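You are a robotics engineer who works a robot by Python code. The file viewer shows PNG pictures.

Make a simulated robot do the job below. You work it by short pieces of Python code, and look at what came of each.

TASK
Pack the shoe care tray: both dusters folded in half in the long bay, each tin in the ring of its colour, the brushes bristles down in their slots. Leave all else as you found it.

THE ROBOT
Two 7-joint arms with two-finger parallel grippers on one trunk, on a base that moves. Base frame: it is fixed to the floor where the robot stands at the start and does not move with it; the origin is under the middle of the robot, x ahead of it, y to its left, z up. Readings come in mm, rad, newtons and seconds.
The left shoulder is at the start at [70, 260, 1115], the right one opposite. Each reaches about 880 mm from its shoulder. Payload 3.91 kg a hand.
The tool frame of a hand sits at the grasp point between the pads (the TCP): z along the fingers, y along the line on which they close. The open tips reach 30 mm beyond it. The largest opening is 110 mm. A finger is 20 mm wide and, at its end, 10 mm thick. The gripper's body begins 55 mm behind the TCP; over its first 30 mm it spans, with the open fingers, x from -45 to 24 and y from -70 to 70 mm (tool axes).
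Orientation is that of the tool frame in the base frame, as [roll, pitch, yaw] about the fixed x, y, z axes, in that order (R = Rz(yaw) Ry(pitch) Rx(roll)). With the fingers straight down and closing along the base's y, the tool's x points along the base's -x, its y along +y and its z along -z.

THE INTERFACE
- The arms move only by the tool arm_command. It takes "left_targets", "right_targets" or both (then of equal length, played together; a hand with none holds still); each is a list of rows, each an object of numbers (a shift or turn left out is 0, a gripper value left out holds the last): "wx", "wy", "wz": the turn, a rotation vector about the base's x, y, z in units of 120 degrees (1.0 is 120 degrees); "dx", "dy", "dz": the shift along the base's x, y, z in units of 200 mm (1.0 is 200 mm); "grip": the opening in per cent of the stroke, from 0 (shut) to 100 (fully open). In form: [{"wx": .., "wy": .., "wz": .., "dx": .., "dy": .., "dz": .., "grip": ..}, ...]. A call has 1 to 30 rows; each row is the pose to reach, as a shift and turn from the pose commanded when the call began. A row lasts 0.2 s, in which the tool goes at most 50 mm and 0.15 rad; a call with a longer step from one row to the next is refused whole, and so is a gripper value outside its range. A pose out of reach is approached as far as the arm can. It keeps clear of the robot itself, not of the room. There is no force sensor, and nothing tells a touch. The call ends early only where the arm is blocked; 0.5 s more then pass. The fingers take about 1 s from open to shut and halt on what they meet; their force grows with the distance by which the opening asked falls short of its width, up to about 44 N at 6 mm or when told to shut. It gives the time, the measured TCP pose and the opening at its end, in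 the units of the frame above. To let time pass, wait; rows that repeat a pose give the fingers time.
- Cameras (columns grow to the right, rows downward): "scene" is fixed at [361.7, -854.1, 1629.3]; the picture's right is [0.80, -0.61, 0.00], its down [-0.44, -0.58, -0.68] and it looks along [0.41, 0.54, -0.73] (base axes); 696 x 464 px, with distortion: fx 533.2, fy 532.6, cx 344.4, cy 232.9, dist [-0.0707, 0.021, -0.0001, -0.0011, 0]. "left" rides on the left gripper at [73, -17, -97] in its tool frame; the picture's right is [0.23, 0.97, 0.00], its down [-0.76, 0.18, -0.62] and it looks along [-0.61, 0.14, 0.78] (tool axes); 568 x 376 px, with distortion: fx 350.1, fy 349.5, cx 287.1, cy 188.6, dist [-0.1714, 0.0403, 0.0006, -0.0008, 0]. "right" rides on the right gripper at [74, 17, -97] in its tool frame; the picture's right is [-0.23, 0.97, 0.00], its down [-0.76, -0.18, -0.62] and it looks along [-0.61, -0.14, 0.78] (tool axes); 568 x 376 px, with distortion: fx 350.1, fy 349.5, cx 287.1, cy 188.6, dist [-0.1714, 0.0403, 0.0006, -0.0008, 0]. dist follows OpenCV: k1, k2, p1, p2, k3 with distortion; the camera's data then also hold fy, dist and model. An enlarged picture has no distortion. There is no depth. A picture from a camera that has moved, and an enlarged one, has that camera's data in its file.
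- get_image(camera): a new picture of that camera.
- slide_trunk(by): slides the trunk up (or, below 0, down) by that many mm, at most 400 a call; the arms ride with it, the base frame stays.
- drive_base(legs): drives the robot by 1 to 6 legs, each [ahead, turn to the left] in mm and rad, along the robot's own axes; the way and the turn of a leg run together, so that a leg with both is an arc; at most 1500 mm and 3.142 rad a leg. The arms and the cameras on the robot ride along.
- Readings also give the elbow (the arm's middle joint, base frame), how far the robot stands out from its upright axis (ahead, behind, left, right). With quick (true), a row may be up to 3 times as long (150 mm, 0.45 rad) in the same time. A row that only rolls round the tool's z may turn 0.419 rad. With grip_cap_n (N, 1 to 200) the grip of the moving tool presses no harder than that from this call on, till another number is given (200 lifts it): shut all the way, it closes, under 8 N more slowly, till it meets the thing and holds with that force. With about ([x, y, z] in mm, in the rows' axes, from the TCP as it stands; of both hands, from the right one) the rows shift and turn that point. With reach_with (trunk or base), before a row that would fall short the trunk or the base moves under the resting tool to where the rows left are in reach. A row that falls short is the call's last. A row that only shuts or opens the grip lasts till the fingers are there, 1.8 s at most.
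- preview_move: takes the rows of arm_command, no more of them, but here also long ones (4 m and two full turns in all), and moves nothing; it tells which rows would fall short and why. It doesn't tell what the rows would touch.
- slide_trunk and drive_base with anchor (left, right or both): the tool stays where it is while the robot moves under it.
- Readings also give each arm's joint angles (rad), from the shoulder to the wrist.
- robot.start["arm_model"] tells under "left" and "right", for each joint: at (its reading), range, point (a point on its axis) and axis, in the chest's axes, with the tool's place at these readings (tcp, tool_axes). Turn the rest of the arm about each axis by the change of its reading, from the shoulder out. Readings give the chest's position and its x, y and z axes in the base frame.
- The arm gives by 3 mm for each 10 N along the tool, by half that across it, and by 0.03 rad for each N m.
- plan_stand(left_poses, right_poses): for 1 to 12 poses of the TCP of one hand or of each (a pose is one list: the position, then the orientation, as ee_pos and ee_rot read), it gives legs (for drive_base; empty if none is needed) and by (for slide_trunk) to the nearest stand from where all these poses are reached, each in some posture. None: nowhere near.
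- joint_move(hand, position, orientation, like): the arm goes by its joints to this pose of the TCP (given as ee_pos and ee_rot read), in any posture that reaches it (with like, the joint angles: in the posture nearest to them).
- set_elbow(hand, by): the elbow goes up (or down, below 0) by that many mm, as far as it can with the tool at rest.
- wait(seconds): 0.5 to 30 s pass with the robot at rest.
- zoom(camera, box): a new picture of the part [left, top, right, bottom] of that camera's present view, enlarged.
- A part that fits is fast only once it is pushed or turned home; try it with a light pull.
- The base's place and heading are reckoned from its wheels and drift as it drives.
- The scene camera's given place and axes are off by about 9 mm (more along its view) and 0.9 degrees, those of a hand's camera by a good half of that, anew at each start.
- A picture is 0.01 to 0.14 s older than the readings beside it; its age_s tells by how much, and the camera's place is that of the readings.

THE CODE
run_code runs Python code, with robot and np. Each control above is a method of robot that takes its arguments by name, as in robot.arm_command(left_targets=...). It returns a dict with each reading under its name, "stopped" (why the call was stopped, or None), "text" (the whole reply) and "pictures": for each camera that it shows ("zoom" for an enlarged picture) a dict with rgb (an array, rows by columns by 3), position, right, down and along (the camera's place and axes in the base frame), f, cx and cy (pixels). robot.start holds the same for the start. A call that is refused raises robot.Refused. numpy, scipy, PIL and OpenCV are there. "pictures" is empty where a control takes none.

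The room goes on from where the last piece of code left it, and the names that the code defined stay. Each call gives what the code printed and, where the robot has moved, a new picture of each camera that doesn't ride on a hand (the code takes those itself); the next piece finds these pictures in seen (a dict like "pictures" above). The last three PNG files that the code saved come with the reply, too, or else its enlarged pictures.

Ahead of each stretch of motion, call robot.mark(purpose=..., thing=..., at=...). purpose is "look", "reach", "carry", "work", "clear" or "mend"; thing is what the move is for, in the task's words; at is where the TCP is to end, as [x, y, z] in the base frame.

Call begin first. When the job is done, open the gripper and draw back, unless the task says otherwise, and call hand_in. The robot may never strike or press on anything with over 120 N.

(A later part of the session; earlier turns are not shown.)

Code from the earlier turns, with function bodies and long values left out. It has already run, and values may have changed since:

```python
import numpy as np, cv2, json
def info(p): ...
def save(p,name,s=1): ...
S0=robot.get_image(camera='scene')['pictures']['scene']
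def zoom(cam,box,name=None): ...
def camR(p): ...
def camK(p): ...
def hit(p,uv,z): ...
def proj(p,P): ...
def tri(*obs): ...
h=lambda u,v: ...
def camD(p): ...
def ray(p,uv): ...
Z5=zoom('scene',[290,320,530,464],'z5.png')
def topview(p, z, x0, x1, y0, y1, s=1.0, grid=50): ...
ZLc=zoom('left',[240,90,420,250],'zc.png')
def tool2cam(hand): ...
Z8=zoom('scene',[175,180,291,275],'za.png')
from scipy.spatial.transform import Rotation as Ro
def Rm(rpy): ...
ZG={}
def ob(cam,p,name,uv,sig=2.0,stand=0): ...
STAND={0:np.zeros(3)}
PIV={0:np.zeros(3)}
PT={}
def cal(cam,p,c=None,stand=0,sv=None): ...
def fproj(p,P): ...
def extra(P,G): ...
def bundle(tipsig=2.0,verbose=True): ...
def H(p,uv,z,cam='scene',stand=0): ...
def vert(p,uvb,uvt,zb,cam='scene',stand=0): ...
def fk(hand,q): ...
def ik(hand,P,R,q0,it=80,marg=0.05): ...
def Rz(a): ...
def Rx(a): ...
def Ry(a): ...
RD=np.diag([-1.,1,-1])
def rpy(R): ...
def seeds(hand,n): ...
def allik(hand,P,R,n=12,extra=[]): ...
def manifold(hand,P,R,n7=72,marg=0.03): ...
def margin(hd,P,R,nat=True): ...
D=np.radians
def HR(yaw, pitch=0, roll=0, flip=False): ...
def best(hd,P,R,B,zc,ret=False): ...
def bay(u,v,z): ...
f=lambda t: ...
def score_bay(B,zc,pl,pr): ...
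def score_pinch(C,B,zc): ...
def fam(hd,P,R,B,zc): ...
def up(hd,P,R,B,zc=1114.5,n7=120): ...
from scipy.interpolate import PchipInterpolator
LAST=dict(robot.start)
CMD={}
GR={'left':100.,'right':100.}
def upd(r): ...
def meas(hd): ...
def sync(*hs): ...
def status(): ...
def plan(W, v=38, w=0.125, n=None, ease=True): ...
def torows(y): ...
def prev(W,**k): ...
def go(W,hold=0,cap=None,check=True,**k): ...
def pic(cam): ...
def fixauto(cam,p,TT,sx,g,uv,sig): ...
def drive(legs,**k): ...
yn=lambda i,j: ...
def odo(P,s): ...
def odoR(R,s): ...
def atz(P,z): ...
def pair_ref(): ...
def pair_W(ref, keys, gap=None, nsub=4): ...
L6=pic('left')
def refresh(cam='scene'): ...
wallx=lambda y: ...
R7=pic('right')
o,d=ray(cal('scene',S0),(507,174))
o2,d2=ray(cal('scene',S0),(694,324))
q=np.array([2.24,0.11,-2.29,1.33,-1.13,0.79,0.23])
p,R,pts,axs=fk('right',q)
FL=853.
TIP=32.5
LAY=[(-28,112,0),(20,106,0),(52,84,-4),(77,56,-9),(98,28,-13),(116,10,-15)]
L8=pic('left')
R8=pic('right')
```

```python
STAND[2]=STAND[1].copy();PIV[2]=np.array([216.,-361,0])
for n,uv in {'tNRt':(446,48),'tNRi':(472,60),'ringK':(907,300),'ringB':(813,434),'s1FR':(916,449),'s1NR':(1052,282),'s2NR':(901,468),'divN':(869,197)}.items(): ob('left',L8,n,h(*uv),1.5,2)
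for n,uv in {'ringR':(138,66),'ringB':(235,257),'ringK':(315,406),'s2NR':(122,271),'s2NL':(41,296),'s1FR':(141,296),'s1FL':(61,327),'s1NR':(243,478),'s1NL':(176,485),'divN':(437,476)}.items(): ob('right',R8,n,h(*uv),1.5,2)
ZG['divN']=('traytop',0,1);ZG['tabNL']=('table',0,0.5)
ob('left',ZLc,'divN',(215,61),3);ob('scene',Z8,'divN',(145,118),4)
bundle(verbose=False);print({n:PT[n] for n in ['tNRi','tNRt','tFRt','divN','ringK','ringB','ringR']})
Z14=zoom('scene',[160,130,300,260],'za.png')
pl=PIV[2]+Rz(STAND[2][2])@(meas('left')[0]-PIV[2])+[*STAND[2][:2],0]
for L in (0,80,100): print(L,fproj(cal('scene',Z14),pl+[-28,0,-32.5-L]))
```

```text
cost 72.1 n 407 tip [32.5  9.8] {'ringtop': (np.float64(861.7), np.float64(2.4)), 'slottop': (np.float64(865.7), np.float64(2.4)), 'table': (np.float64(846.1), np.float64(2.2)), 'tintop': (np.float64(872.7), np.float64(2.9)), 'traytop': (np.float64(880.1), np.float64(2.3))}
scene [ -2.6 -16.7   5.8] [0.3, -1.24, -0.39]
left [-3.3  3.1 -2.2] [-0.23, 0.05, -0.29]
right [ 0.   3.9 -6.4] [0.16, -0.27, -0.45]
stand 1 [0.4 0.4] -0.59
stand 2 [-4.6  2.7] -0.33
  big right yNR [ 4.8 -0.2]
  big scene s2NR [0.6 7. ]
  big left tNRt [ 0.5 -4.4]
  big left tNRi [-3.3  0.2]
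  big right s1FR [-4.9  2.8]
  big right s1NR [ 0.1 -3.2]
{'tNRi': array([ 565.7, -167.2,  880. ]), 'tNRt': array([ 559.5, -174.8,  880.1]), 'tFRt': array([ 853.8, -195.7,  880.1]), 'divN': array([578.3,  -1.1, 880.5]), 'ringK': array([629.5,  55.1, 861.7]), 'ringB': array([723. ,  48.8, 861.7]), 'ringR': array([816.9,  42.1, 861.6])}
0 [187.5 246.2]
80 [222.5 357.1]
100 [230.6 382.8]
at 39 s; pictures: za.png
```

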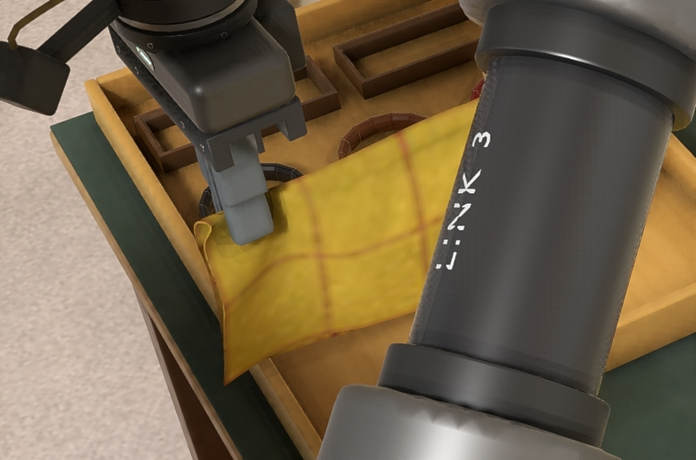

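```python
PSI=D(-4.1);ex=Rz(PSI)@[1,0,0];ey=Rz(PSI)@[0,1,0];BAY0=np.array([706.6,-177.7,0])
def lay_W(keys,s,ul=-91,ur=98,gap=None,yawR=0):
    W={'left':[],'right':[]}
    for k in keys:
        v,hh,r=k[:3];du=k[3] if len(k)>3 else 0
        W['left'].append((odo(bay(ul+du,v,FL+TIP+hh),s),odoR(HR(-4.1,0,r),s),gap))
        W['right'].append((odo(bay(ur+du,v,FL+TIP+hh),s),odoR(HR(-4.1+yawR,0,r,flip=True),s),gap))
    return W
print([np.degrees(Ro.from_matrix(CMD[hd][1]@RD).as_euler('xyz')) for hd in CMD])
W=lay_W([(5,148,0,-16),(-26,134,0,-3),(-30,116,0),(-5,110,0),(24,104,0),(54,84,0),(78,57,-2),(98,30,-3),(114,12,-4)],2)
robot.mark(purpose='carry',thing='yellow duster',at=W['left'][-1][0].tolist())
go(W,v=16);status()
L9=pic('left');R9=pic('right');save(L9,'l.png',2);save(R9,'r.png',2);zoom('scene',[170,140,370,290],'za.png');
```

```text
[array([ 0. , -0.2,  0.3]), array([ -0.1,  -0.1, 177.1])]
left [621.5 -59.7 899.5] err [-5.4 -1.8  2. ] rot err [ 0.2 -0.3 -0.1] gap 2.1 q [1.97, 0.04, -2.04, 1.65, -1.03, 0.4, 2.53]
right [814.3 -71.3 899. ] err [-1.1 -1.   1.5] rot err [0.5 0.1 0.4] gap 2.4 q [1.86, -0.17, -2.42, 0.78, -1.15, 0.82, 0.07]
t 44.5 base [217.0, -359.1, 0.601] chest [215.8, -361.0, 1116.0] stopped None
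at 45 s; pictures: scene, l.png, r.png, za.png
```

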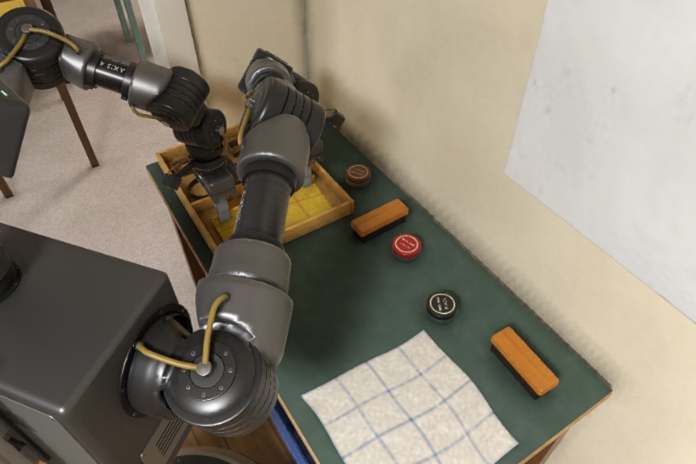

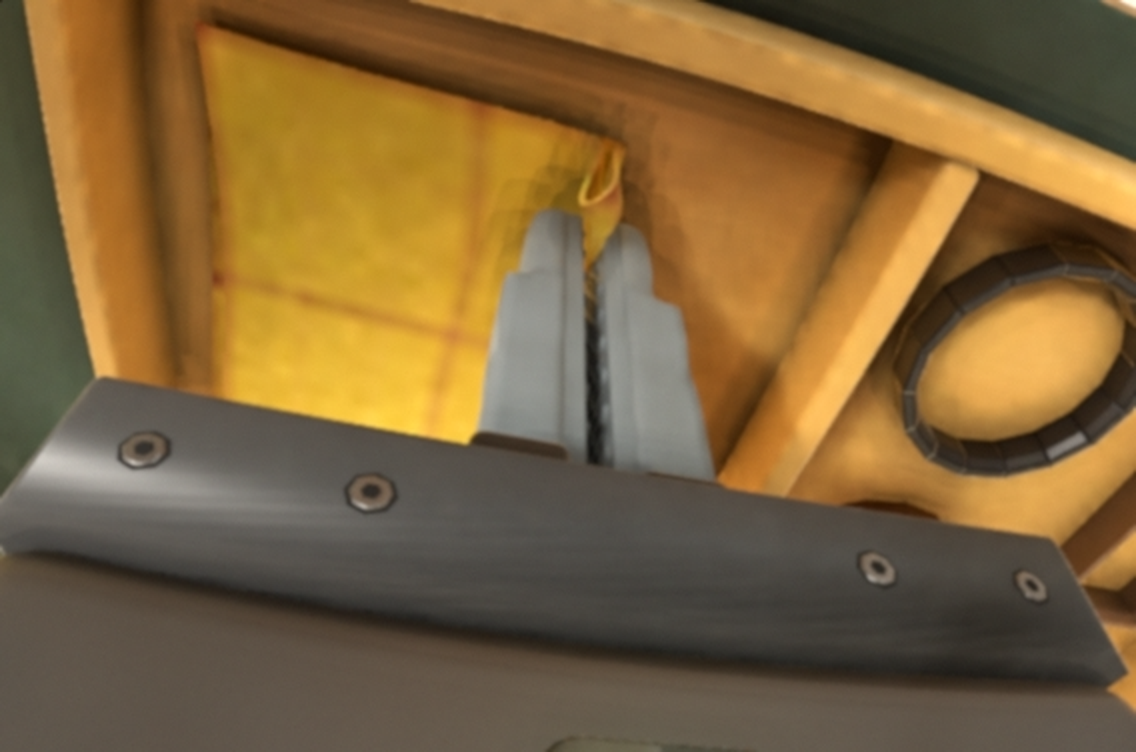

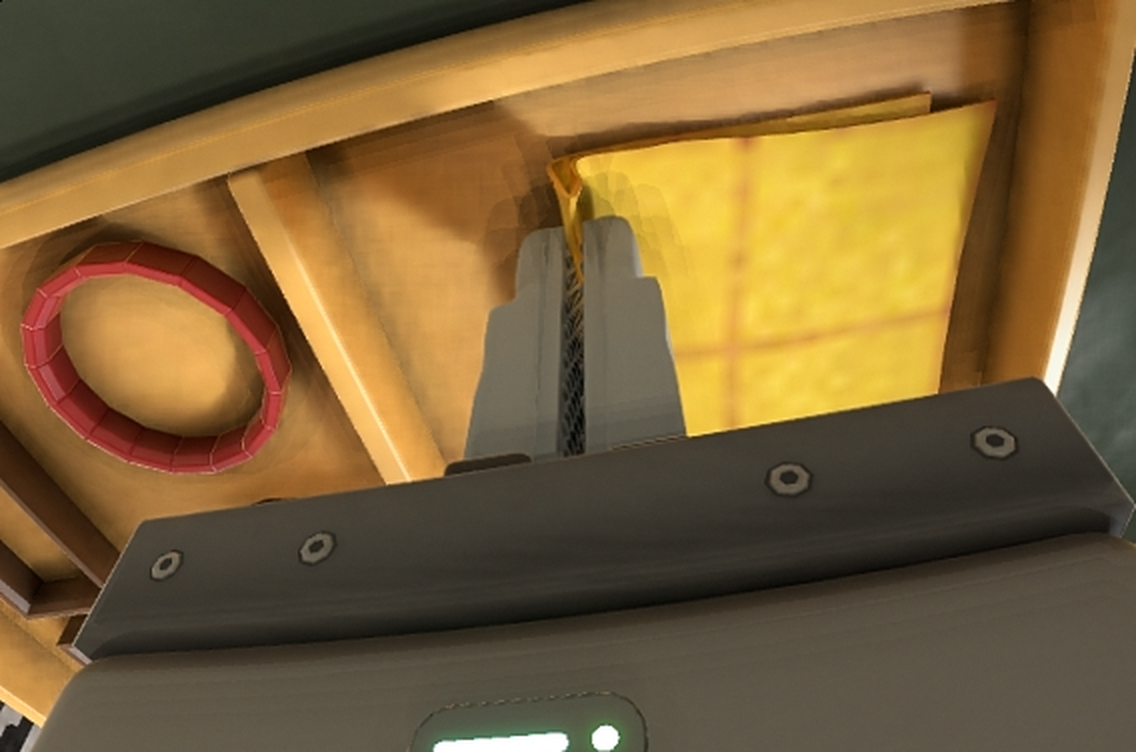

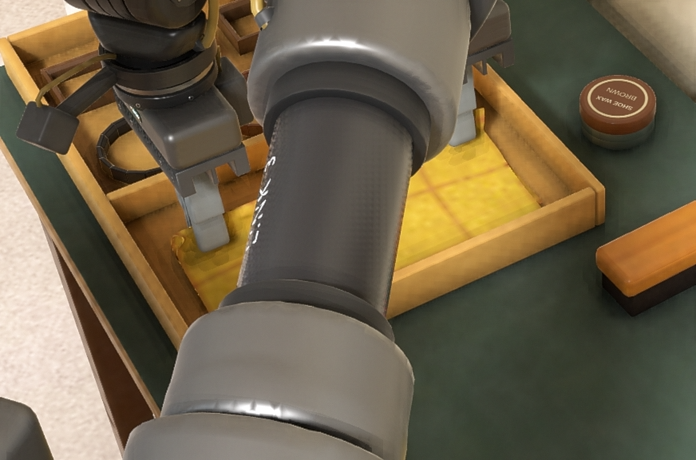

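```python
sync()
robot.mark(purpose='clear',thing='yellow duster',at=(CMD['left'][0]+[0,10,110]).tolist())
eyo=odoR(np.eye(3),2)@ey
W={hd:[(CMD[hd][0]+eyo*4+[0,0,-3],CMD[hd][1],10),(CMD[hd][0]+eyo*11+[0,0,-3],CMD[hd][1],28),(CMD[hd][0]+eyo*12+[0,0,2],CMD[hd][1],30),(CMD[hd][0]+eyo*17+[0,0,32],CMD[hd][1],32),(CMD[hd][0]+eyo*5+[0,0,110],CMD[hd][1],52)] for hd in CMD}
Y={hd:np.array([np.r_[p-CMD[hd][0],0,0,0,g/1.1] for p,R,g in W[hd]]) for hd in W}
def rows_from(Y,counts):
    out={}
    for hd,y in Y.items():
        z=np.r_[[np.r_[np.zeros(6),GR[hd]]],y];t=np.r_[0,np.cumsum(counts)];out[hd]=PchipInterpolator(t,z)(np.arange(1,t[-1]+1))
    return out
def run_rows(Y,cap=None,check=True):
    a={hd+'_targets':torows(y) for hd,y in Y.items()}
    if check:
        r=robot.preview_move(**a)
        if 'every row is in reach' not in r['text']: print('NOT RUN:',r['text']);raise RuntimeError('preview')
    if cap: a['grip_cap_n']=cap
    r=robot.arm_command(**a);upd(r)
    for hd,y in Y.items():
        CMD[hd]=(CMD[hd][0]+y[-1,:3],Ro.from_rotvec(y[-1,3:6]).as_matrix()@CMD[hd][1]);GR[hd]=y[-1,6]
    if r['stopped']: print('STOPPED',r['text'])
def timed(W,counts,**k):
    Y={}
    for hd,L in W.items():
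        g=GR[hd];rows=[]
        for p,R,gap in L:
            if gap is not None: g=gap/1.1
            rows.append(np.r_[np.array(p,float)-CMD[hd][0],Ro.from_matrix(R@CMD[hd][1].T).as_rotvec(),g])
        Y[hd]=np.array(rows)
    run_rows(rows_from(Y,counts),**k)
timed(W,[1,2,2,2,4]);status()
L10=pic('left');R10=pic('right');save(L10,'l.png',2);save(R10,'r.png',2);zoom('scene',[170,140,370,290],'za.png');
```

```text
NOT RUN: right hand would fall short: row 7, 8, 9, 10, 11 (row 7: joint 3 at its end (1 is at the shoulder); short by 10.0 mm and 0.0 rad; the last pose is in reach with the trunk moved by 50.0 mm; with reach_with the robot looks for a place from which the rows are in reach)
Traceback (most recent call last):
  File "code42", line 30, in <module>
    timed(W,[1,2,2,2,4]);status()
    ~~~~~^^^^^^^^^^^^^^^
  File "code42", line 29, in timed
    run_rows(rows_from(Y,counts),**k)
    ~~~~~~~~^^^^^^^^^^^^^^^^^^^^^^^^^
  File "code42", line 15, in run_rows
    if 'every row is in reach' not in r['text']: print('NOT RUN:',r['text']);raise RuntimeError('preview')
                                                                             ^^^^^^^^^^^^^^^^^^^^^^^^^^^^^
RuntimeError: preview
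at 45 s; pictures: scene
```

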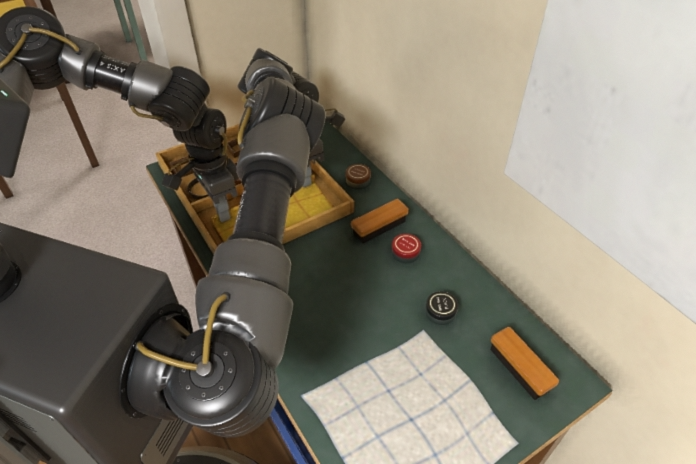

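```python
exo=odoR(np.eye(3),2)@ex
rr=lambda a:Ro.from_rotvec(exo*D(a)).as_matrix()
W={hd:[(CMD[hd][0]+eyo*4+[0,0,-3],rr(1.5)@CMD[hd][1],10),(CMD[hd][0]+eyo*9+[0,0,-3],rr(5)@CMD[hd][1],28),(CMD[hd][0]+eyo*10+[0,0,2],rr(7)@CMD[hd][1],30),(CMD[hd][0]+eyo*12+[0,0,32],rr(10)@CMD[hd][1],32),(CMD[hd][0]-eyo*15+[0,0,110],rr(6)@CMD[hd][1],52)] for hd in CMD}
timed(W,[1,2,2,2,4]);status()
L10=pic('left');R10=pic('right');save(L10,'l.png',2);save(R10,'r.png',2);zoom('scene',[170,140,370,290],'za.png');
```

```text
left [ 619.   -75.1 1010.9] err [-1.5 -0.4  1.4] rot err [-0.2  0.1  0.1] gap 52.1 q [2.2, -0.02, -1.96, 1.63, -1.16, 0.58, 2.55]
right [ 813.6  -84.5 1007.3] err [ 0.3  1.8 -1.7] rot err [-0.8 -0.  -0.2] gap 52.2 q [2.06, -0.05, -2.27, 0.95, -1.23, 0.81, 0.06]
t 47.8 base [216.9, -359.1, 0.601] chest [215.7, -361.7, 1113.8] stopped None
at 48 s; pictures: scene, l.png, r.png, za.png
```

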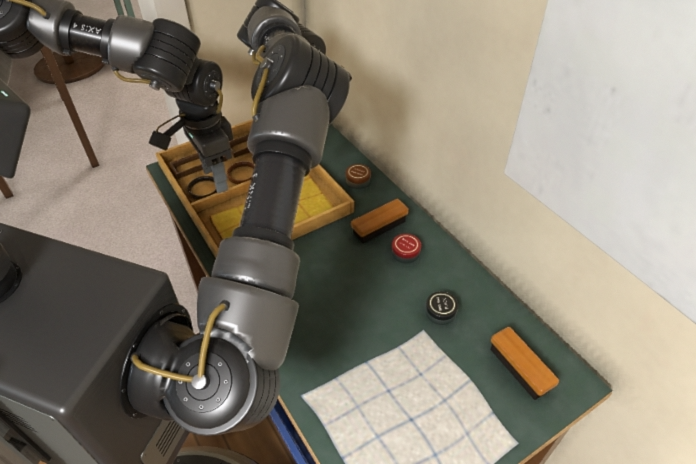

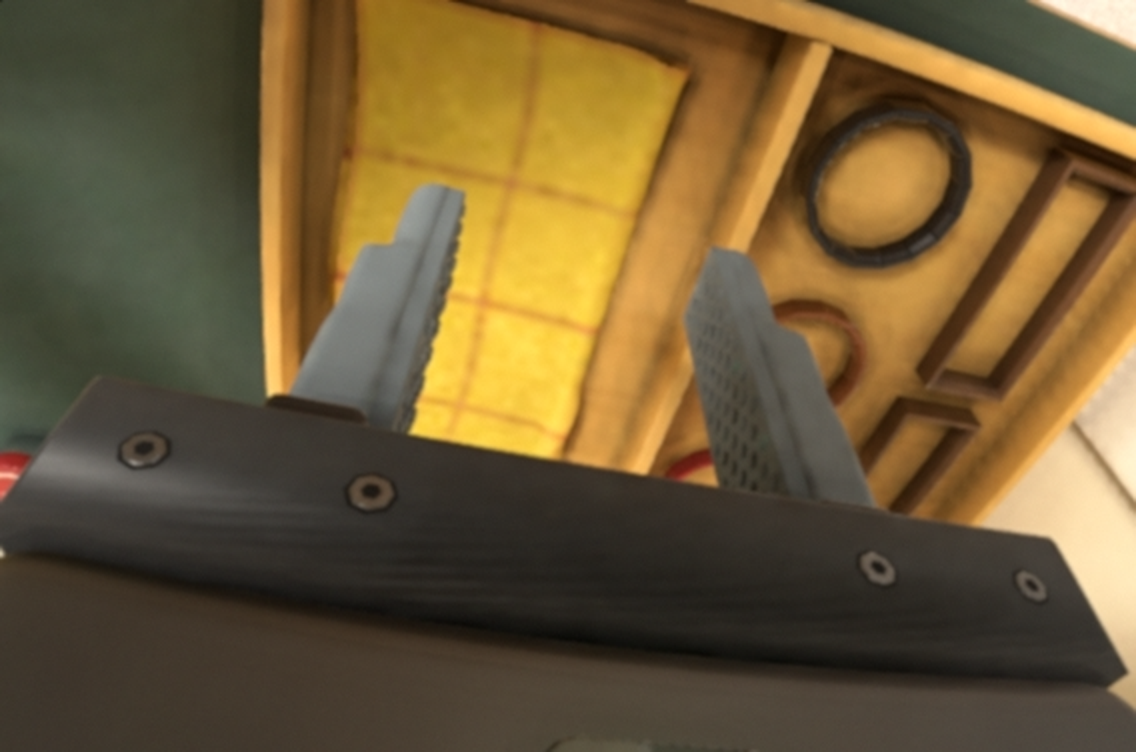

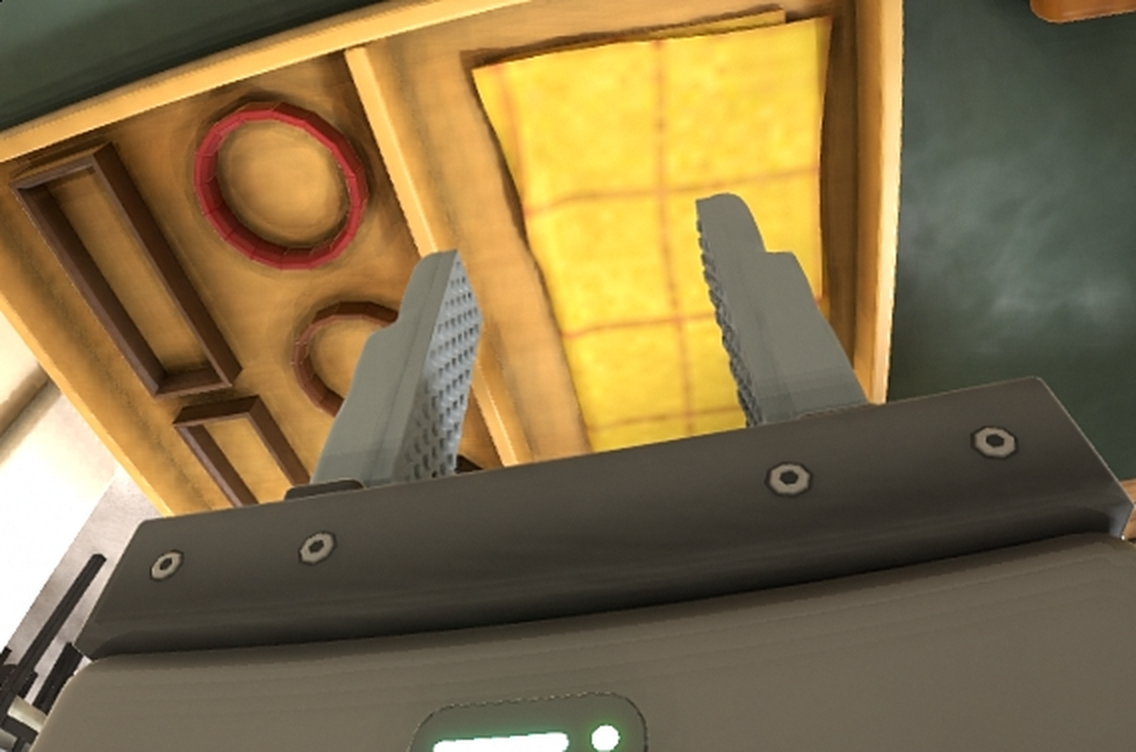

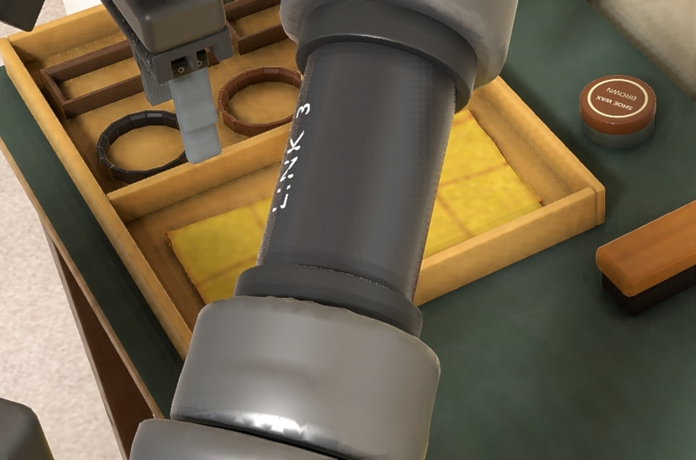

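```python
sync()
def uvbay(P): return np.array([(P-BAY0)@ex,(P-BAY0)@ey])
print('far: upper',uvbay(H(R10,h(833,16),857,'right',2)),'lower',uvbay(H(R10,h(784,9),855,'right',2)),'fold',uvbay(H(R10,h(471,69),857,'right',2)))
print('near: upper',uvbay(H(L9,h(199,25),857,'left',2)),'fold',uvbay(H(L10,h(690,70),857,'left',2)))
zoom('left',[130,0,260,180],'za.png')
# white duster's grid from earlier pictures
print('scene',[H(Z5,uv,848) for uv in [(220,139),(283,220),(349,306),(419,410)]])
print('R7',[H(R7,h(*uv),848,'right',1) for uv in [(822,239),(924,150),(1029,62)]])
print('L6',[H(L6,h(*uv),848,'left',1) for uv in [(384,137),(269,183),(172,222),(77,257)]])
print('wNR,wFR',PT['wNR'],PT['wFR'],PT['wNL'],PT['wFL'])
```

```text
far: upper [112.7  10.9] lower [117.3  27.2] fold [119.  138.7]
near: upper [-124.5   18.5] fold [-116.1  136. ]
scene [array([ 657. , -494.2,  848. ]), array([ 654.3, -555. ,  848. ]), array([ 651.2, -614.3,  848. ]), array([ 643.8, -676.8,  848. ])]
R7 [array([ 655.3, -495. ,  848. ]), array([ 654.2, -556.3,  848. ]), array([ 651.4, -614.5,  848. ])]
L6 [array([ 655.8, -494.8,  848. ]), array([ 653.1, -555.1,  848. ]), array([ 649.4, -612.7,  848. ]), array([ 642.6, -676.1,  848. ])]
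wNR,wFR [ 515.5 -718.7  848.1] [ 755.  -739.9  848.1] [ 535.6 -481.4  850.1] [ 775.  -502.5  847. ]
at 48 s; pictures: za.png
```

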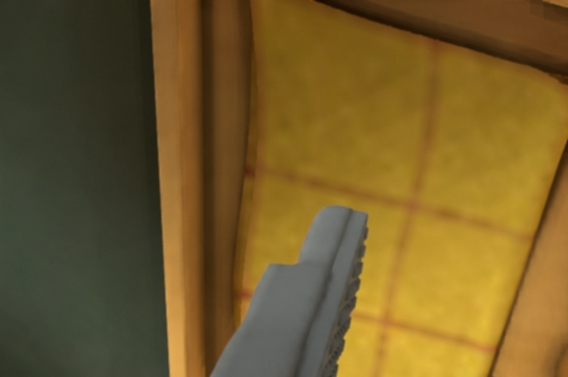

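```python
def true_(P,s):
    sv=STAND[s];return Rz(sv[2])@(np.array(P,float)-PIV[s])+PIV[s]+[sv[0],sv[1],0]
def cab_clear(P):
    # distance of a true-frame point from the wall cabinet (x>845 at y=-537, y<-537, z>1180)
    d=np.array(P,float)-[843,-537,1180];a=-(d@ex);b=d@ey;c=-d[2]
    return float(np.linalg.norm([max(a,0),max(b,0),max(c,0)]))
Bp=np.array([216.2,-361.5,0]);hd0=LAST['robot x, y, heading'][2];HW=D(-26);Q=Rz(hd0-HW)
WLt=np.array([655.3,-519.5,0]);WRt=np.array([637.8,-709.5,0])
pl=Bp+Q@(odo(WLt,1)-Bp);pr=Bp+Q@(odo(WRt,1)-Bp)
RLw=Q@odoR(HR(-93.5),1);RRw=Q@odoR(HR(-97.5,flip=True),1)
print(pl,pr)
for hd,p,R in (('left',pl,RLw),('right',pr,RRw)):
    m,q=up(hd,atz(p,1010),R,(216.2,-361.5,np.degrees(hd0)));pts=fk(hd,q)[2];cam=fk(hd,q)[0]+fk(hd,q)[1]@[100,17,-115]
    print(hd,m,[round(min(cab_clear(Bp+Rz(a)@k+[0,0,1114]) for a in np.linspace(HW,hd0,30))) for k in list(pts[3:6])+[cam]])
mid={hd:(CMD[hd][0]+atz(p,1010))/2 for hd,p in (('left',pl),('right',pr))}
W={'left':[(atz(pl,1010),RLw,52)],'right':[(atz(pr,1010),RRw,52)]}
robot.mark(purpose='reach',thing='white duster',at=atz(WLt,880).tolist())
go(W);status()
drive([[0,float(HW-hd0)]]);status()
L11=pic('left');R11=pic('right');save(L11,'l.png',2);save(R11,'r.png',2)
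```

```text
[567.3 -54.4   0. ] [ 725.  -161.8    0. ]
left 0.45 [322, 225, 184, 211]
right 0.36 [173, 150, 104, 81]
left [ 568.6  -54.  1008.7] err [ 1.3  0.4 -1.3] rot err [0.4 0.1 0.1] gap 52.1 q [2.25, 0.12, -1.98, 1.85, -1.08, 0.56, 2.14]
right [ 724.9 -162.6 1012.6] err [-0.1 -0.8  2.6] rot err [ 0.2 -0.1  0.3] gap 52.2 q [2.19, 0.22, -2.04, 1.65, -1.2, 0.57, 1.06]
t 50.0 base [216.9, -359.1, 0.601] chest [215.7, -362.0, 1113.4] stopped None
left [ 658.8 -515.6 1008.9] err [0. 0. 0.] rot err [0. 0. 0.] gap 52.1 q [2.25, 0.12, -1.98, 1.85, -1.09, 0.56, 2.14]
right [ 642.8 -705.4 1011.7] err [0. 0. 0.] rot err [0. 0. 0.] gap 52.2 q [2.18, 0.22, -2.04, 1.65, -1.21, 0.57, 1.06]
t 53.4 base [216.8, -365.0, -0.456] chest [215.7, -363.1, 1114.6] stopped None
at 53 s; pictures: scene, l.png, r.png
```

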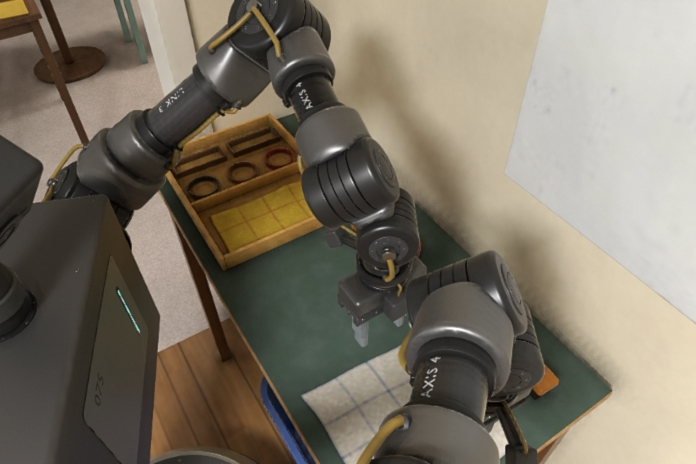

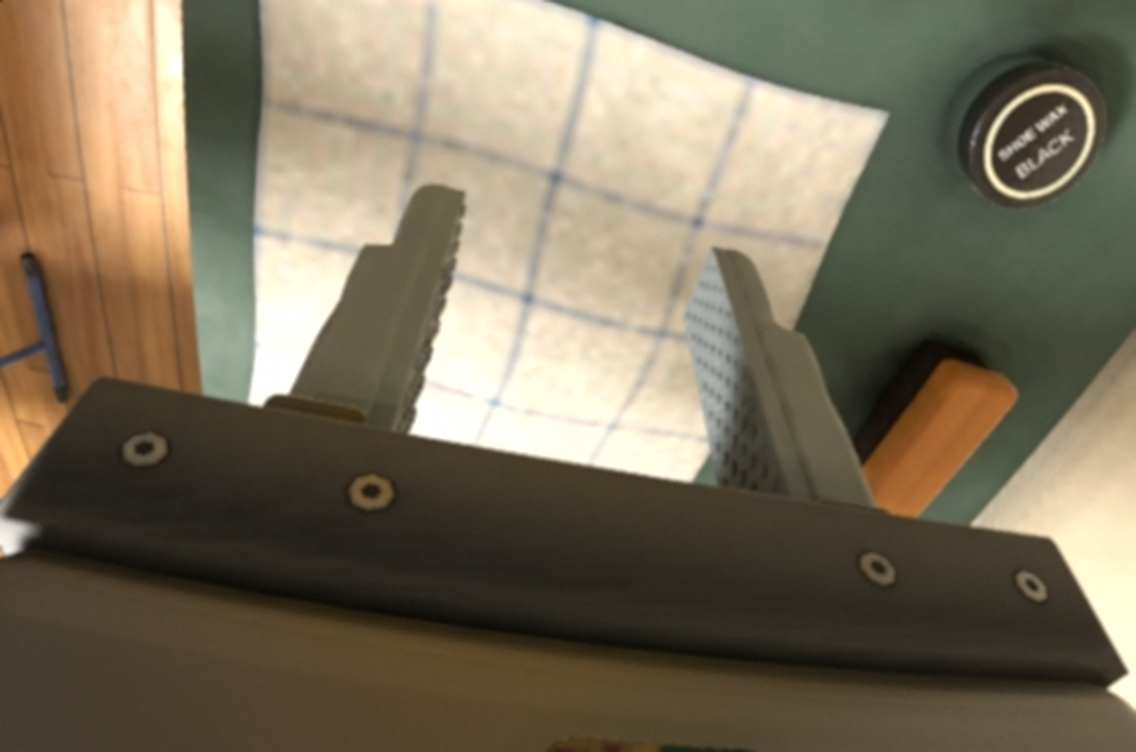

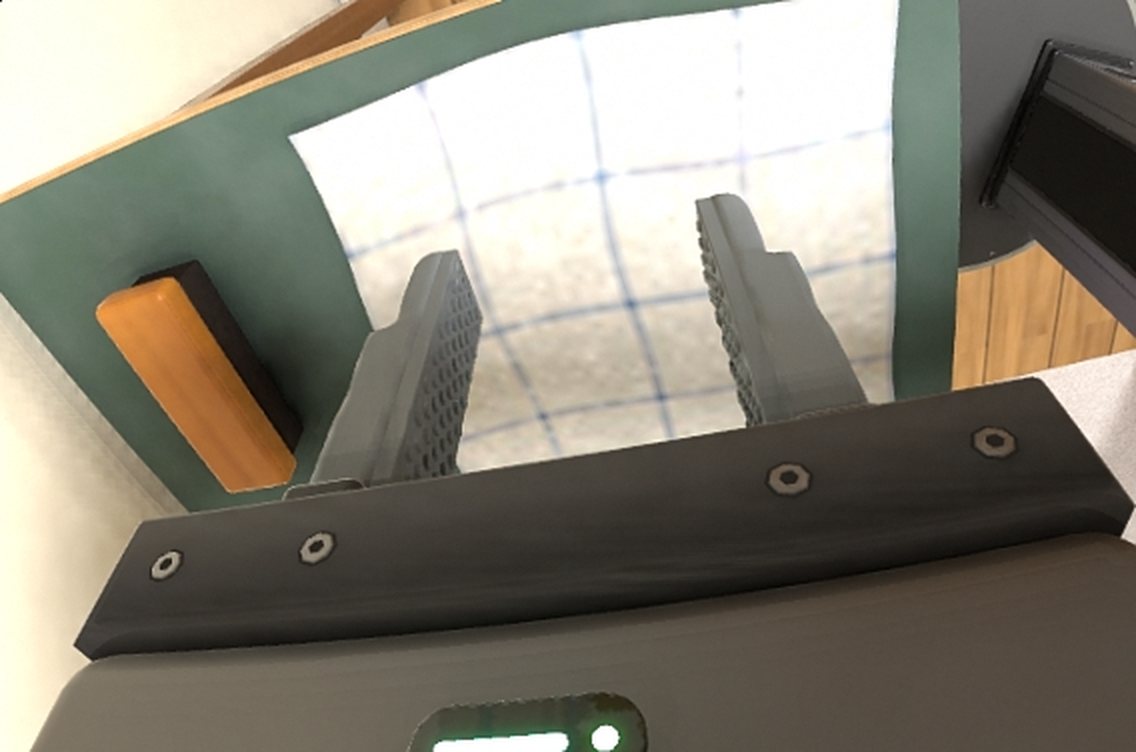

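```python
STAND[3]=STAND[1].copy();PIV[3]=np.array([216.,-363,0])
wal={(0,0):'wNL',(0,4):'wFL',(4,0):'wNR',(4,4):'wFR'};wn=lambda i,j:wal.get((i,j),'w_%d%d'%(i,j))
for (i,j),uv in {(0,1):(431,0),(0,2):(596,18),(0,3):(752,78),(0,4):(889,112),(1,0):(264,102),(1,1):(419,135),(1,2):(555,177),(1,3):(697,222),(2,0):(255,230),(2,2):(528,298),(2,3):(664,336),(3,2):(496,402),(3,3):(613,428)}.items():
    if (i,j)!=(0,1): ob('left',L11,wn(i,j),h(*uv),1.0,3)
for (i,j),uv in {(4,4):(288,136),(4,3):(421,84),(4,2):(577,33),(3,3):(462,213),(3,2):(602,177),(3,1):(742,159),(3,0):(891,124),(2,3):(494,333),(2,2):(630,302),(1,3):(543,417),(1,2):(661,398)}.items(): ob('right',R11,wn(i,j),h(*uv),1.0,3)
for (i,j),uv in {(0,2):(220,139),(0,3):(314,96),(1,1):(196,267),(1,2):(283,220),(1,3):(375,174),(2,2):(349,306),(2,3):(446,250),(3,2):(419,410),(3,3):(511,348)}.items(): ob('scene',Z5,wn(i,j),uv,2)
ob('left',L11,'tinK',h(1039,142),1,3)
for i in range(5):
    for j in range(5): ZG[wn(i,j)]=('table',1.5,1.5)
bundle(verbose=False);print([PT[wn(i,2)] for i in range(5)],PT['tinK'])
print('own cams',[H(L11,h(*uv),847.7,'left') for uv in [(596,18),(555,177)]],[H(R11,h(*uv),847.7,'right') for uv in [(577,33),(602,177)]])
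m0,m1,m3,m4=[PT[wn(i,2)] for i in (0,1,3,4)]
WL=odo(m0+(m1-m0)*25/np.linalg.norm(m1-m0),3);WR=odo(m4+(m3-m4)*25/np.linalg.norm(m3-m4),3);print(WL,WR,np.linalg.norm(WL-WR))
```

```text
cost 76.6 n 491 tip [32.5  9.8] {'ringtop': (np.float64(861.6), np.float64(2.4)), 'slottop': (np.float64(865.6), np.float64(2.4)), 'table': (np.float64(846.1), np.float64(2.2)), 'tintop': (np.float64(872.3), np.float64(2.7)), 'traytop': (np.float64(880.1), np.float64(2.3))}
scene [ -2.3 -16.6   5.9] [0.31, -1.25, -0.41]
left [-3.2  3.1 -2.1] [-0.22, 0.04, -0.3]
right [-0.   3.9 -6.5] [0.16, -0.26, -0.46]
stand 1 [0.5 0. ] -0.55
stand 2 [-4.5  2.7] -0.31
stand 3 [ 0.1 -1.8] -0.39
  big right yNR [ 4.5 -0.1]
  big scene s2NR [0.6 7.1]
  big left tNRt [ 0.5 -4.4]
  big left tNRi [-3.3  0.2]
  big left s1NR [3.1 0.2]
  big right s1FR [-4.8  2.8]
  big right s1NR [ 0.2 -3.2]
[array([ 657.7, -493.8,  847.4]), array([ 654. , -555.7,  848. ]), array([ 651.6, -614.4,  846.9]), array([ 644. , -676.5,  847.5]), array([ 633.3, -733.3,  847.6])] [ 825.2 -493.5  872.3]
own cams [array([ 658.6, -488.9,  847.7]), array([ 655. , -551.2,  847.7])] [array([ 635.7, -728.7,  847.7]), array([ 645.6, -671.9,  847.7])]
[ 657.2 -514.   847.6] [ 640.2 -704.1  847.5] 190.84924112156938
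at 53 s; pictures: none, as the robot has not moved
```

```python
RLw=odoR(HR(-93.5),3);RRw=odoR(HR(-98.5,flip=True),3)
robot.mark(purpose='reach',thing='white duster',at=atz(WL,880).tolist())
timed({'left':[(atz((WL+CMD['left'][0])/2,985),RLw,52),(atz(WL,905),RLw,52),(atz(WL,885),RLw,52),(atz(WL,877.3),RLw,52)],'right':[(atz((WR+CMD['right'][0])/2,987),RRw,52),(atz(WR,905),RRw,52),(atz(WR,885),RRw,52),(atz(WR,876.7),RRw,52)]},[2,3,2,2]);status()
L12=pic('left');R12=pic('right');save(L12,'l.png',2);save(R12,'r.png',2)
```

```text
left [ 655.2 -512.2  881.9] err [-2.   1.8  4.6] rot err [-0.2 -0.1  0.1] gap 52.1 q [2.0, 0.09, -2.08, 1.9, -1.0, 0.26, 2.18]
right [ 640.2 -701.8  880.9] err [0.  2.3 4.2] rot err [-0.1 -0.1 -0.1] gap 52.2 q [1.94, 0.22, -2.09, 1.7, -1.09, 0.3, 1.16]
t 55.6 base [216.8, -365.0, -0.456] chest [215.4, -361.5, 1114.1] stopped None
at 56 s; pictures: scene, l.png, r.png
```

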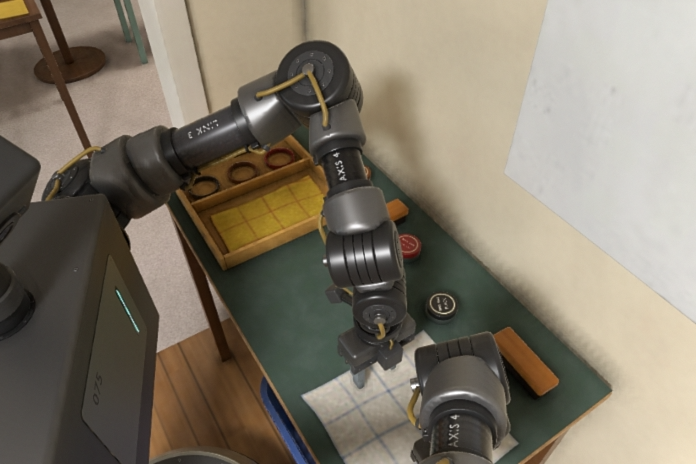

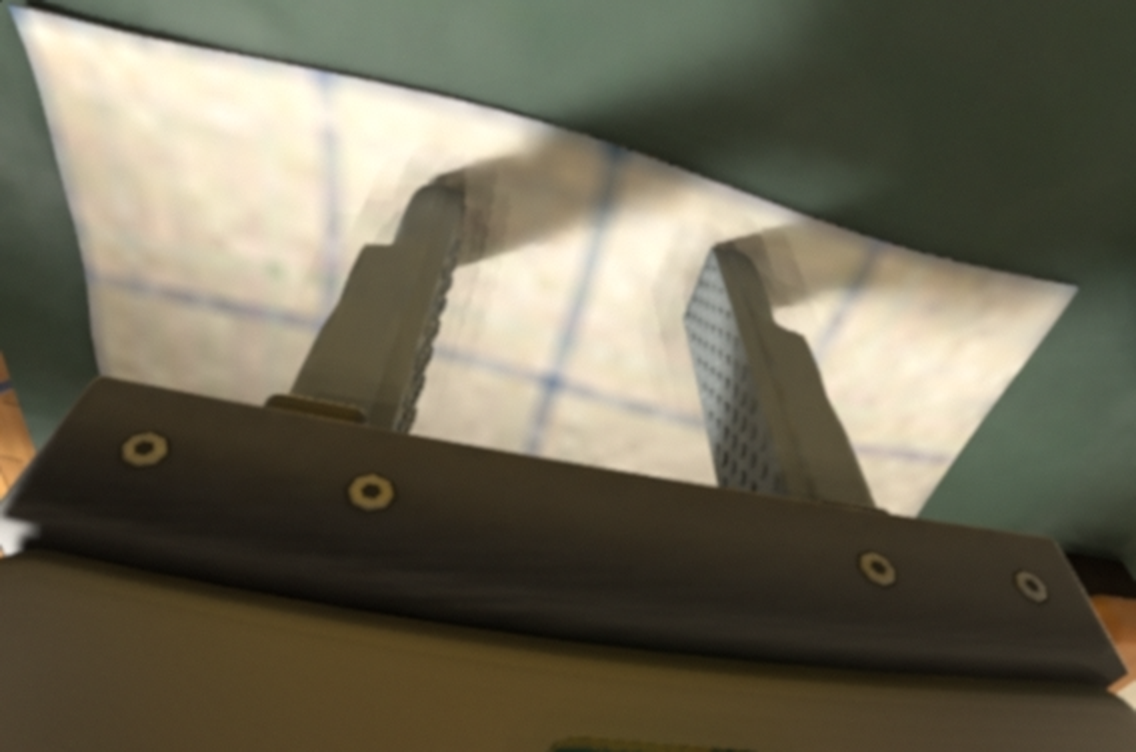

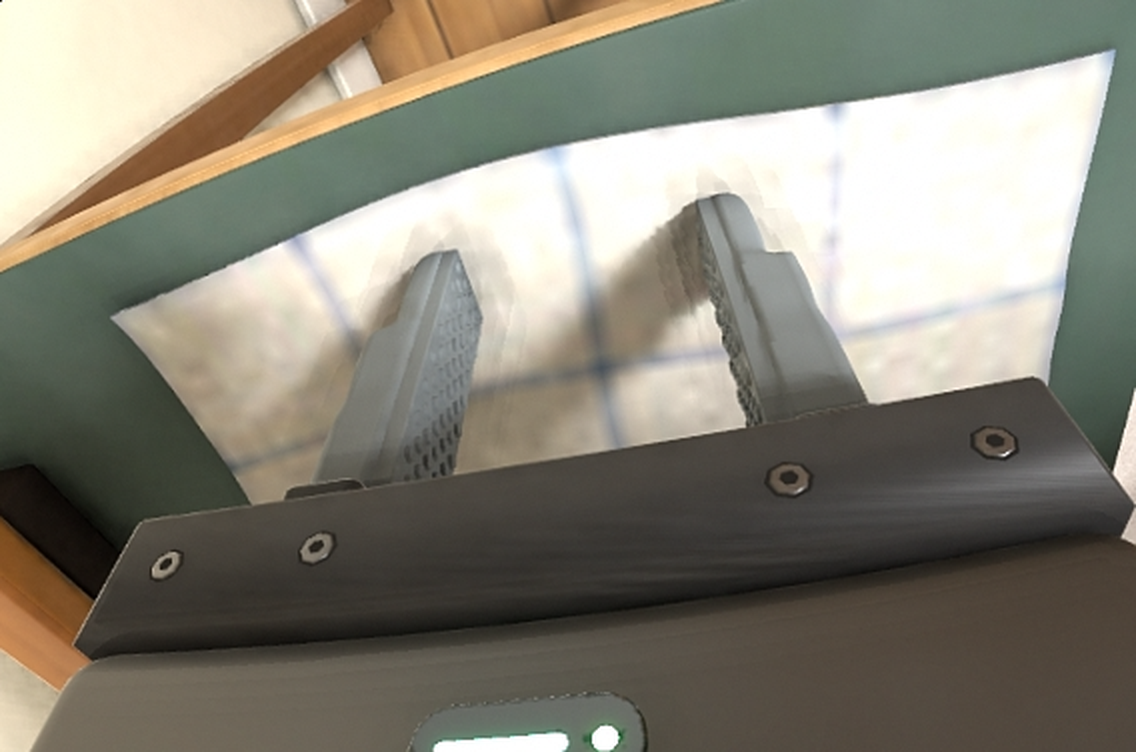

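```python
robot.mark(purpose='work',thing='white duster',at=atz(WL,880).tolist())
timed({hd:[(CMD[hd][0]+[0,0,0.5],CMD[hd][1],12),(CMD[hd][0]+[0,0,1.5],CMD[hd][1],0),(CMD[hd][0]+[0,0,2.5],CMD[hd][1],0)] for hd in CMD},[4,1,2]);status()
L13=pic('left');R13=pic('right');save(L13,'l.png',2);save(R13,'r.png',2)
```

```text
left [ 655.8 -512.8  882. ] err [-1.4  1.2  2.2] rot err [-0.1  0.2  0.1] gap 3.7 q [2.0, 0.09, -2.07, 1.9, -1.0, 0.26, 2.18]
right [ 639.9 -701.9  881. ] err [-0.3  2.2  1.8] rot err [-0.  -0.3 -0.2] gap 2.7 q [1.94, 0.22, -2.09, 1.71, -1.09, 0.3, 1.16]
t 58.4 base [216.8, -364.9, -0.456] chest [215.4, -361.8, 1113.7] stopped None
at 58 s; pictures: scene, l.png, r.png
```

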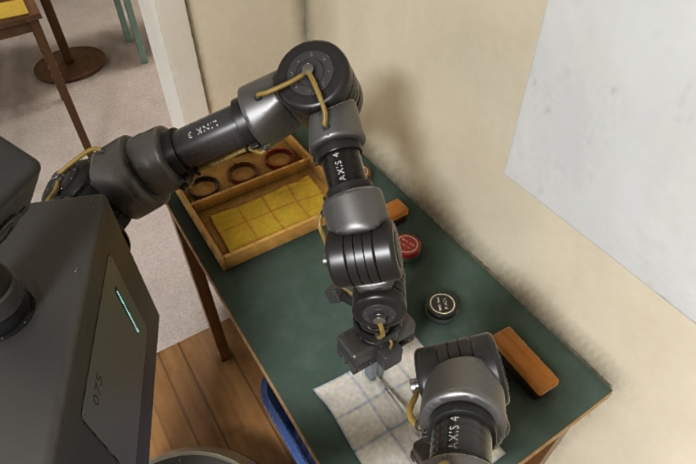

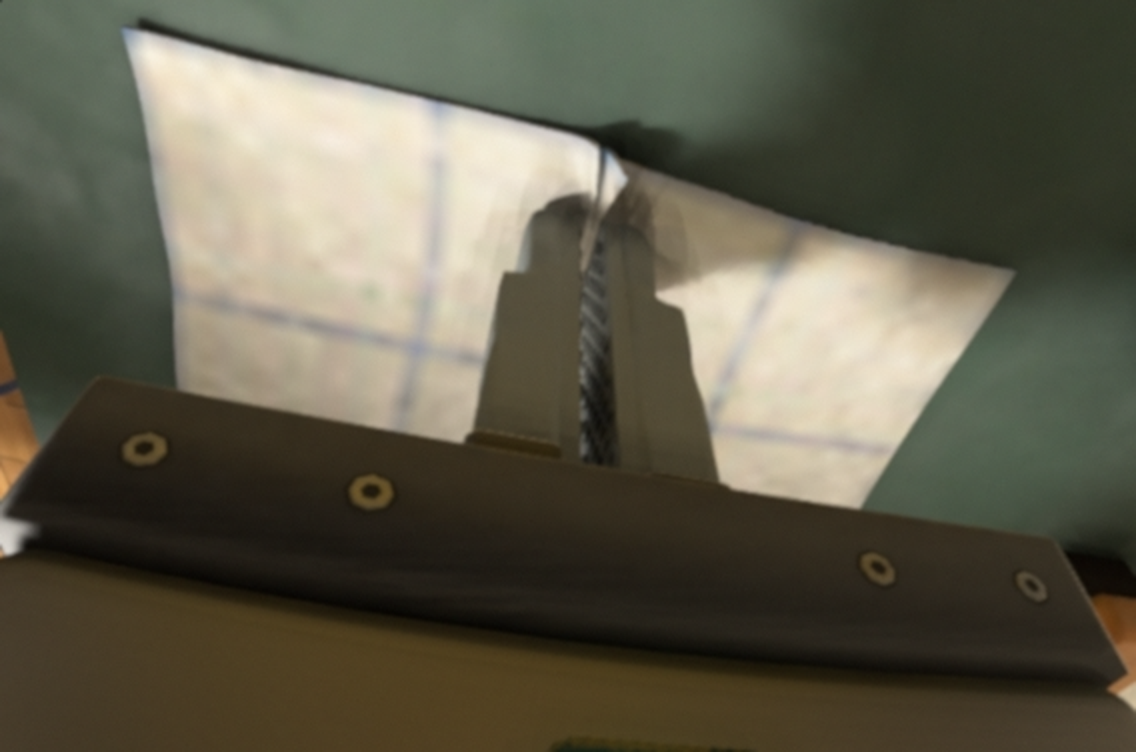

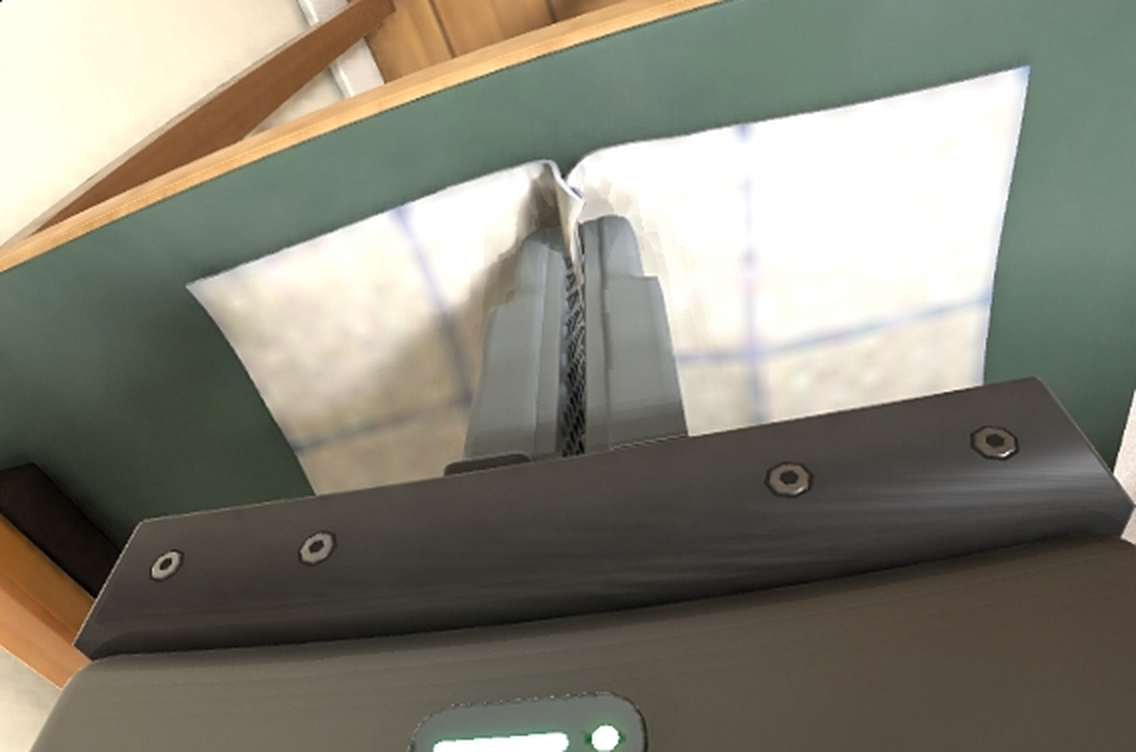

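```python
for cam,p,uvs in [('left',L12,[(10,5),(1078,288)]),('left',L13,[(121,28),(1016,271),(440,100),(803,224)]),('right',R12,[(111,317),(1115,49)]),('right',R13,[(186,285),(1030,66),(398,208),(744,126)])]:
    P0,R_=meas(cam)
    print(cam,[ (R_.T@(hit(cal(cam,p),h(*uv),848.5)-P0))[:2] for uv in uvs])
ref=pair_ref();c0=ref[0];dv=CMD['right'][0]-CMD['left'][0];a0=np.degrees(np.arctan2(dv[1],dv[0]));hd0=LAST['robot x, y, heading'][2]
Bp=np.array([216.,-362.5,0]);cE=Bp+Rz(hd0)@[472,-100,0];th=np.degrees(hd0)-63-a0;print(c0,cE,th)
W=pair_W(ref,[(atz(c0,945),0),(atz(c0,1000)+[-6,-5,0],2),(atz(c0*0.5+cE*0.5,1030),th*0.5),(atz(cE,1034),th)],nsub=3)
for hd in W:
    m,q=up(hd,W[hd][-1][0],W[hd][-1][1],(216,-362.5,np.degrees(hd0)));pts=fk(hd,q)[2];cam=fk(hd,q)[0]+fk(hd,q)[1]@[100,17,-115]
    print(hd,m,[round(min(cab_clear(Bp+Rz(a)@k+[0,0,1114]) for a in np.linspace(hd0,D(37),40))) for k in list(pts[3:6])+[cam]])
prev(W,v=26,w=0.1);
```

```text
left [array([  31.8, -121.9]), array([ 23.2, 117.3])]
left [array([ 30. , -99.6]), array([21.9, 97.2]), array([ 26.8, -36.2]), array([18.9, 42.1])]
right [array([  14.8, -119.8]), array([ 29.5, 118.7])]
right [array([ 16.9, -94. ]), array([ 27.2, 101. ]), array([ 22.6, -34.6]), array([24.3, 40.6])]
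[ 648.7 -609.   879.5] [ 595.7 -660.1    0. ] 5.972593848310282
left 0.37 [303, 266, 222, 250]
right 0.31 [159, 149, 104, 52]
rows 10 every row is in reach
at 58 s; pictures: scene
```

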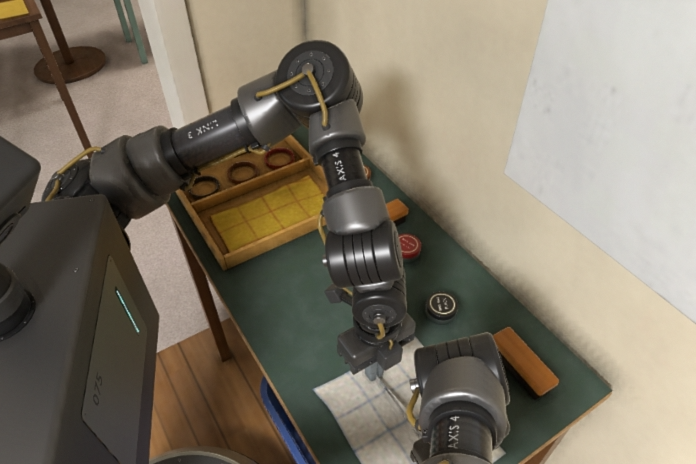

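```python
robot.mark(purpose='carry',thing='white duster',at=bay(-91,114,902).tolist())
go(W,v=24,w=0.10);status()
L14=pic('left');R14=pic('right')
ok=LAST['left_finger_gap']>1.0 and LAST['right_finger_gap']>1.0 and max(np.linalg.norm(meas(hd)[0]-CMD[hd][0]) for hd in CMD)<6
if ok:
    drive([[0,float(D(37)-LAST['robot x, y, heading'][2])]]);status()
L15=pic('left');R15=pic('right');save(L15,'l.png',2);save(R15,'r.png',2);zoom('scene',[160,130,340,290],'za.png');
```

```text
left [ 594.2 -563.1 1033. ] err [-0.1  1.6 -1.3] rot err [-0.1 -0.3 -0.2] gap 3.5 q [2.28, -0.02, -1.85, 1.8, -1.11, 0.62, 2.37]
right [ 597.4 -755.4 1033.4] err [ 0.2  0.1 -0.3] rot err [ 0.   0.2 -0.2] gap 2.9 q [2.26, 0.38, -2.05, 1.78, -1.25, 0.58, 0.92]
t 61.1 base [216.8, -365.0, -0.456] chest [216.5, -361.2, 1113.2] stopped None
left [ 568.8 -120.8 1033.2] err [0. 0. 0.] rot err [0. 0. 0.] gap 3.5 q [2.28, -0.02, -1.85, 1.8, -1.11, 0.62, 2.37]
right [ 741.1 -207.2 1034.4] err [0. 0. 0.] rot err [0. 0. 0.] gap 2.9 q [2.27, 0.38, -2.07, 1.78, -1.24, 0.59, 0.92]
t 64.8 base [218.8, -362.1, 0.635] chest [216.6, -361.5, 1113.4] stopped None
at 66 s; pictures: scene, l.png, r.png, za.png
```

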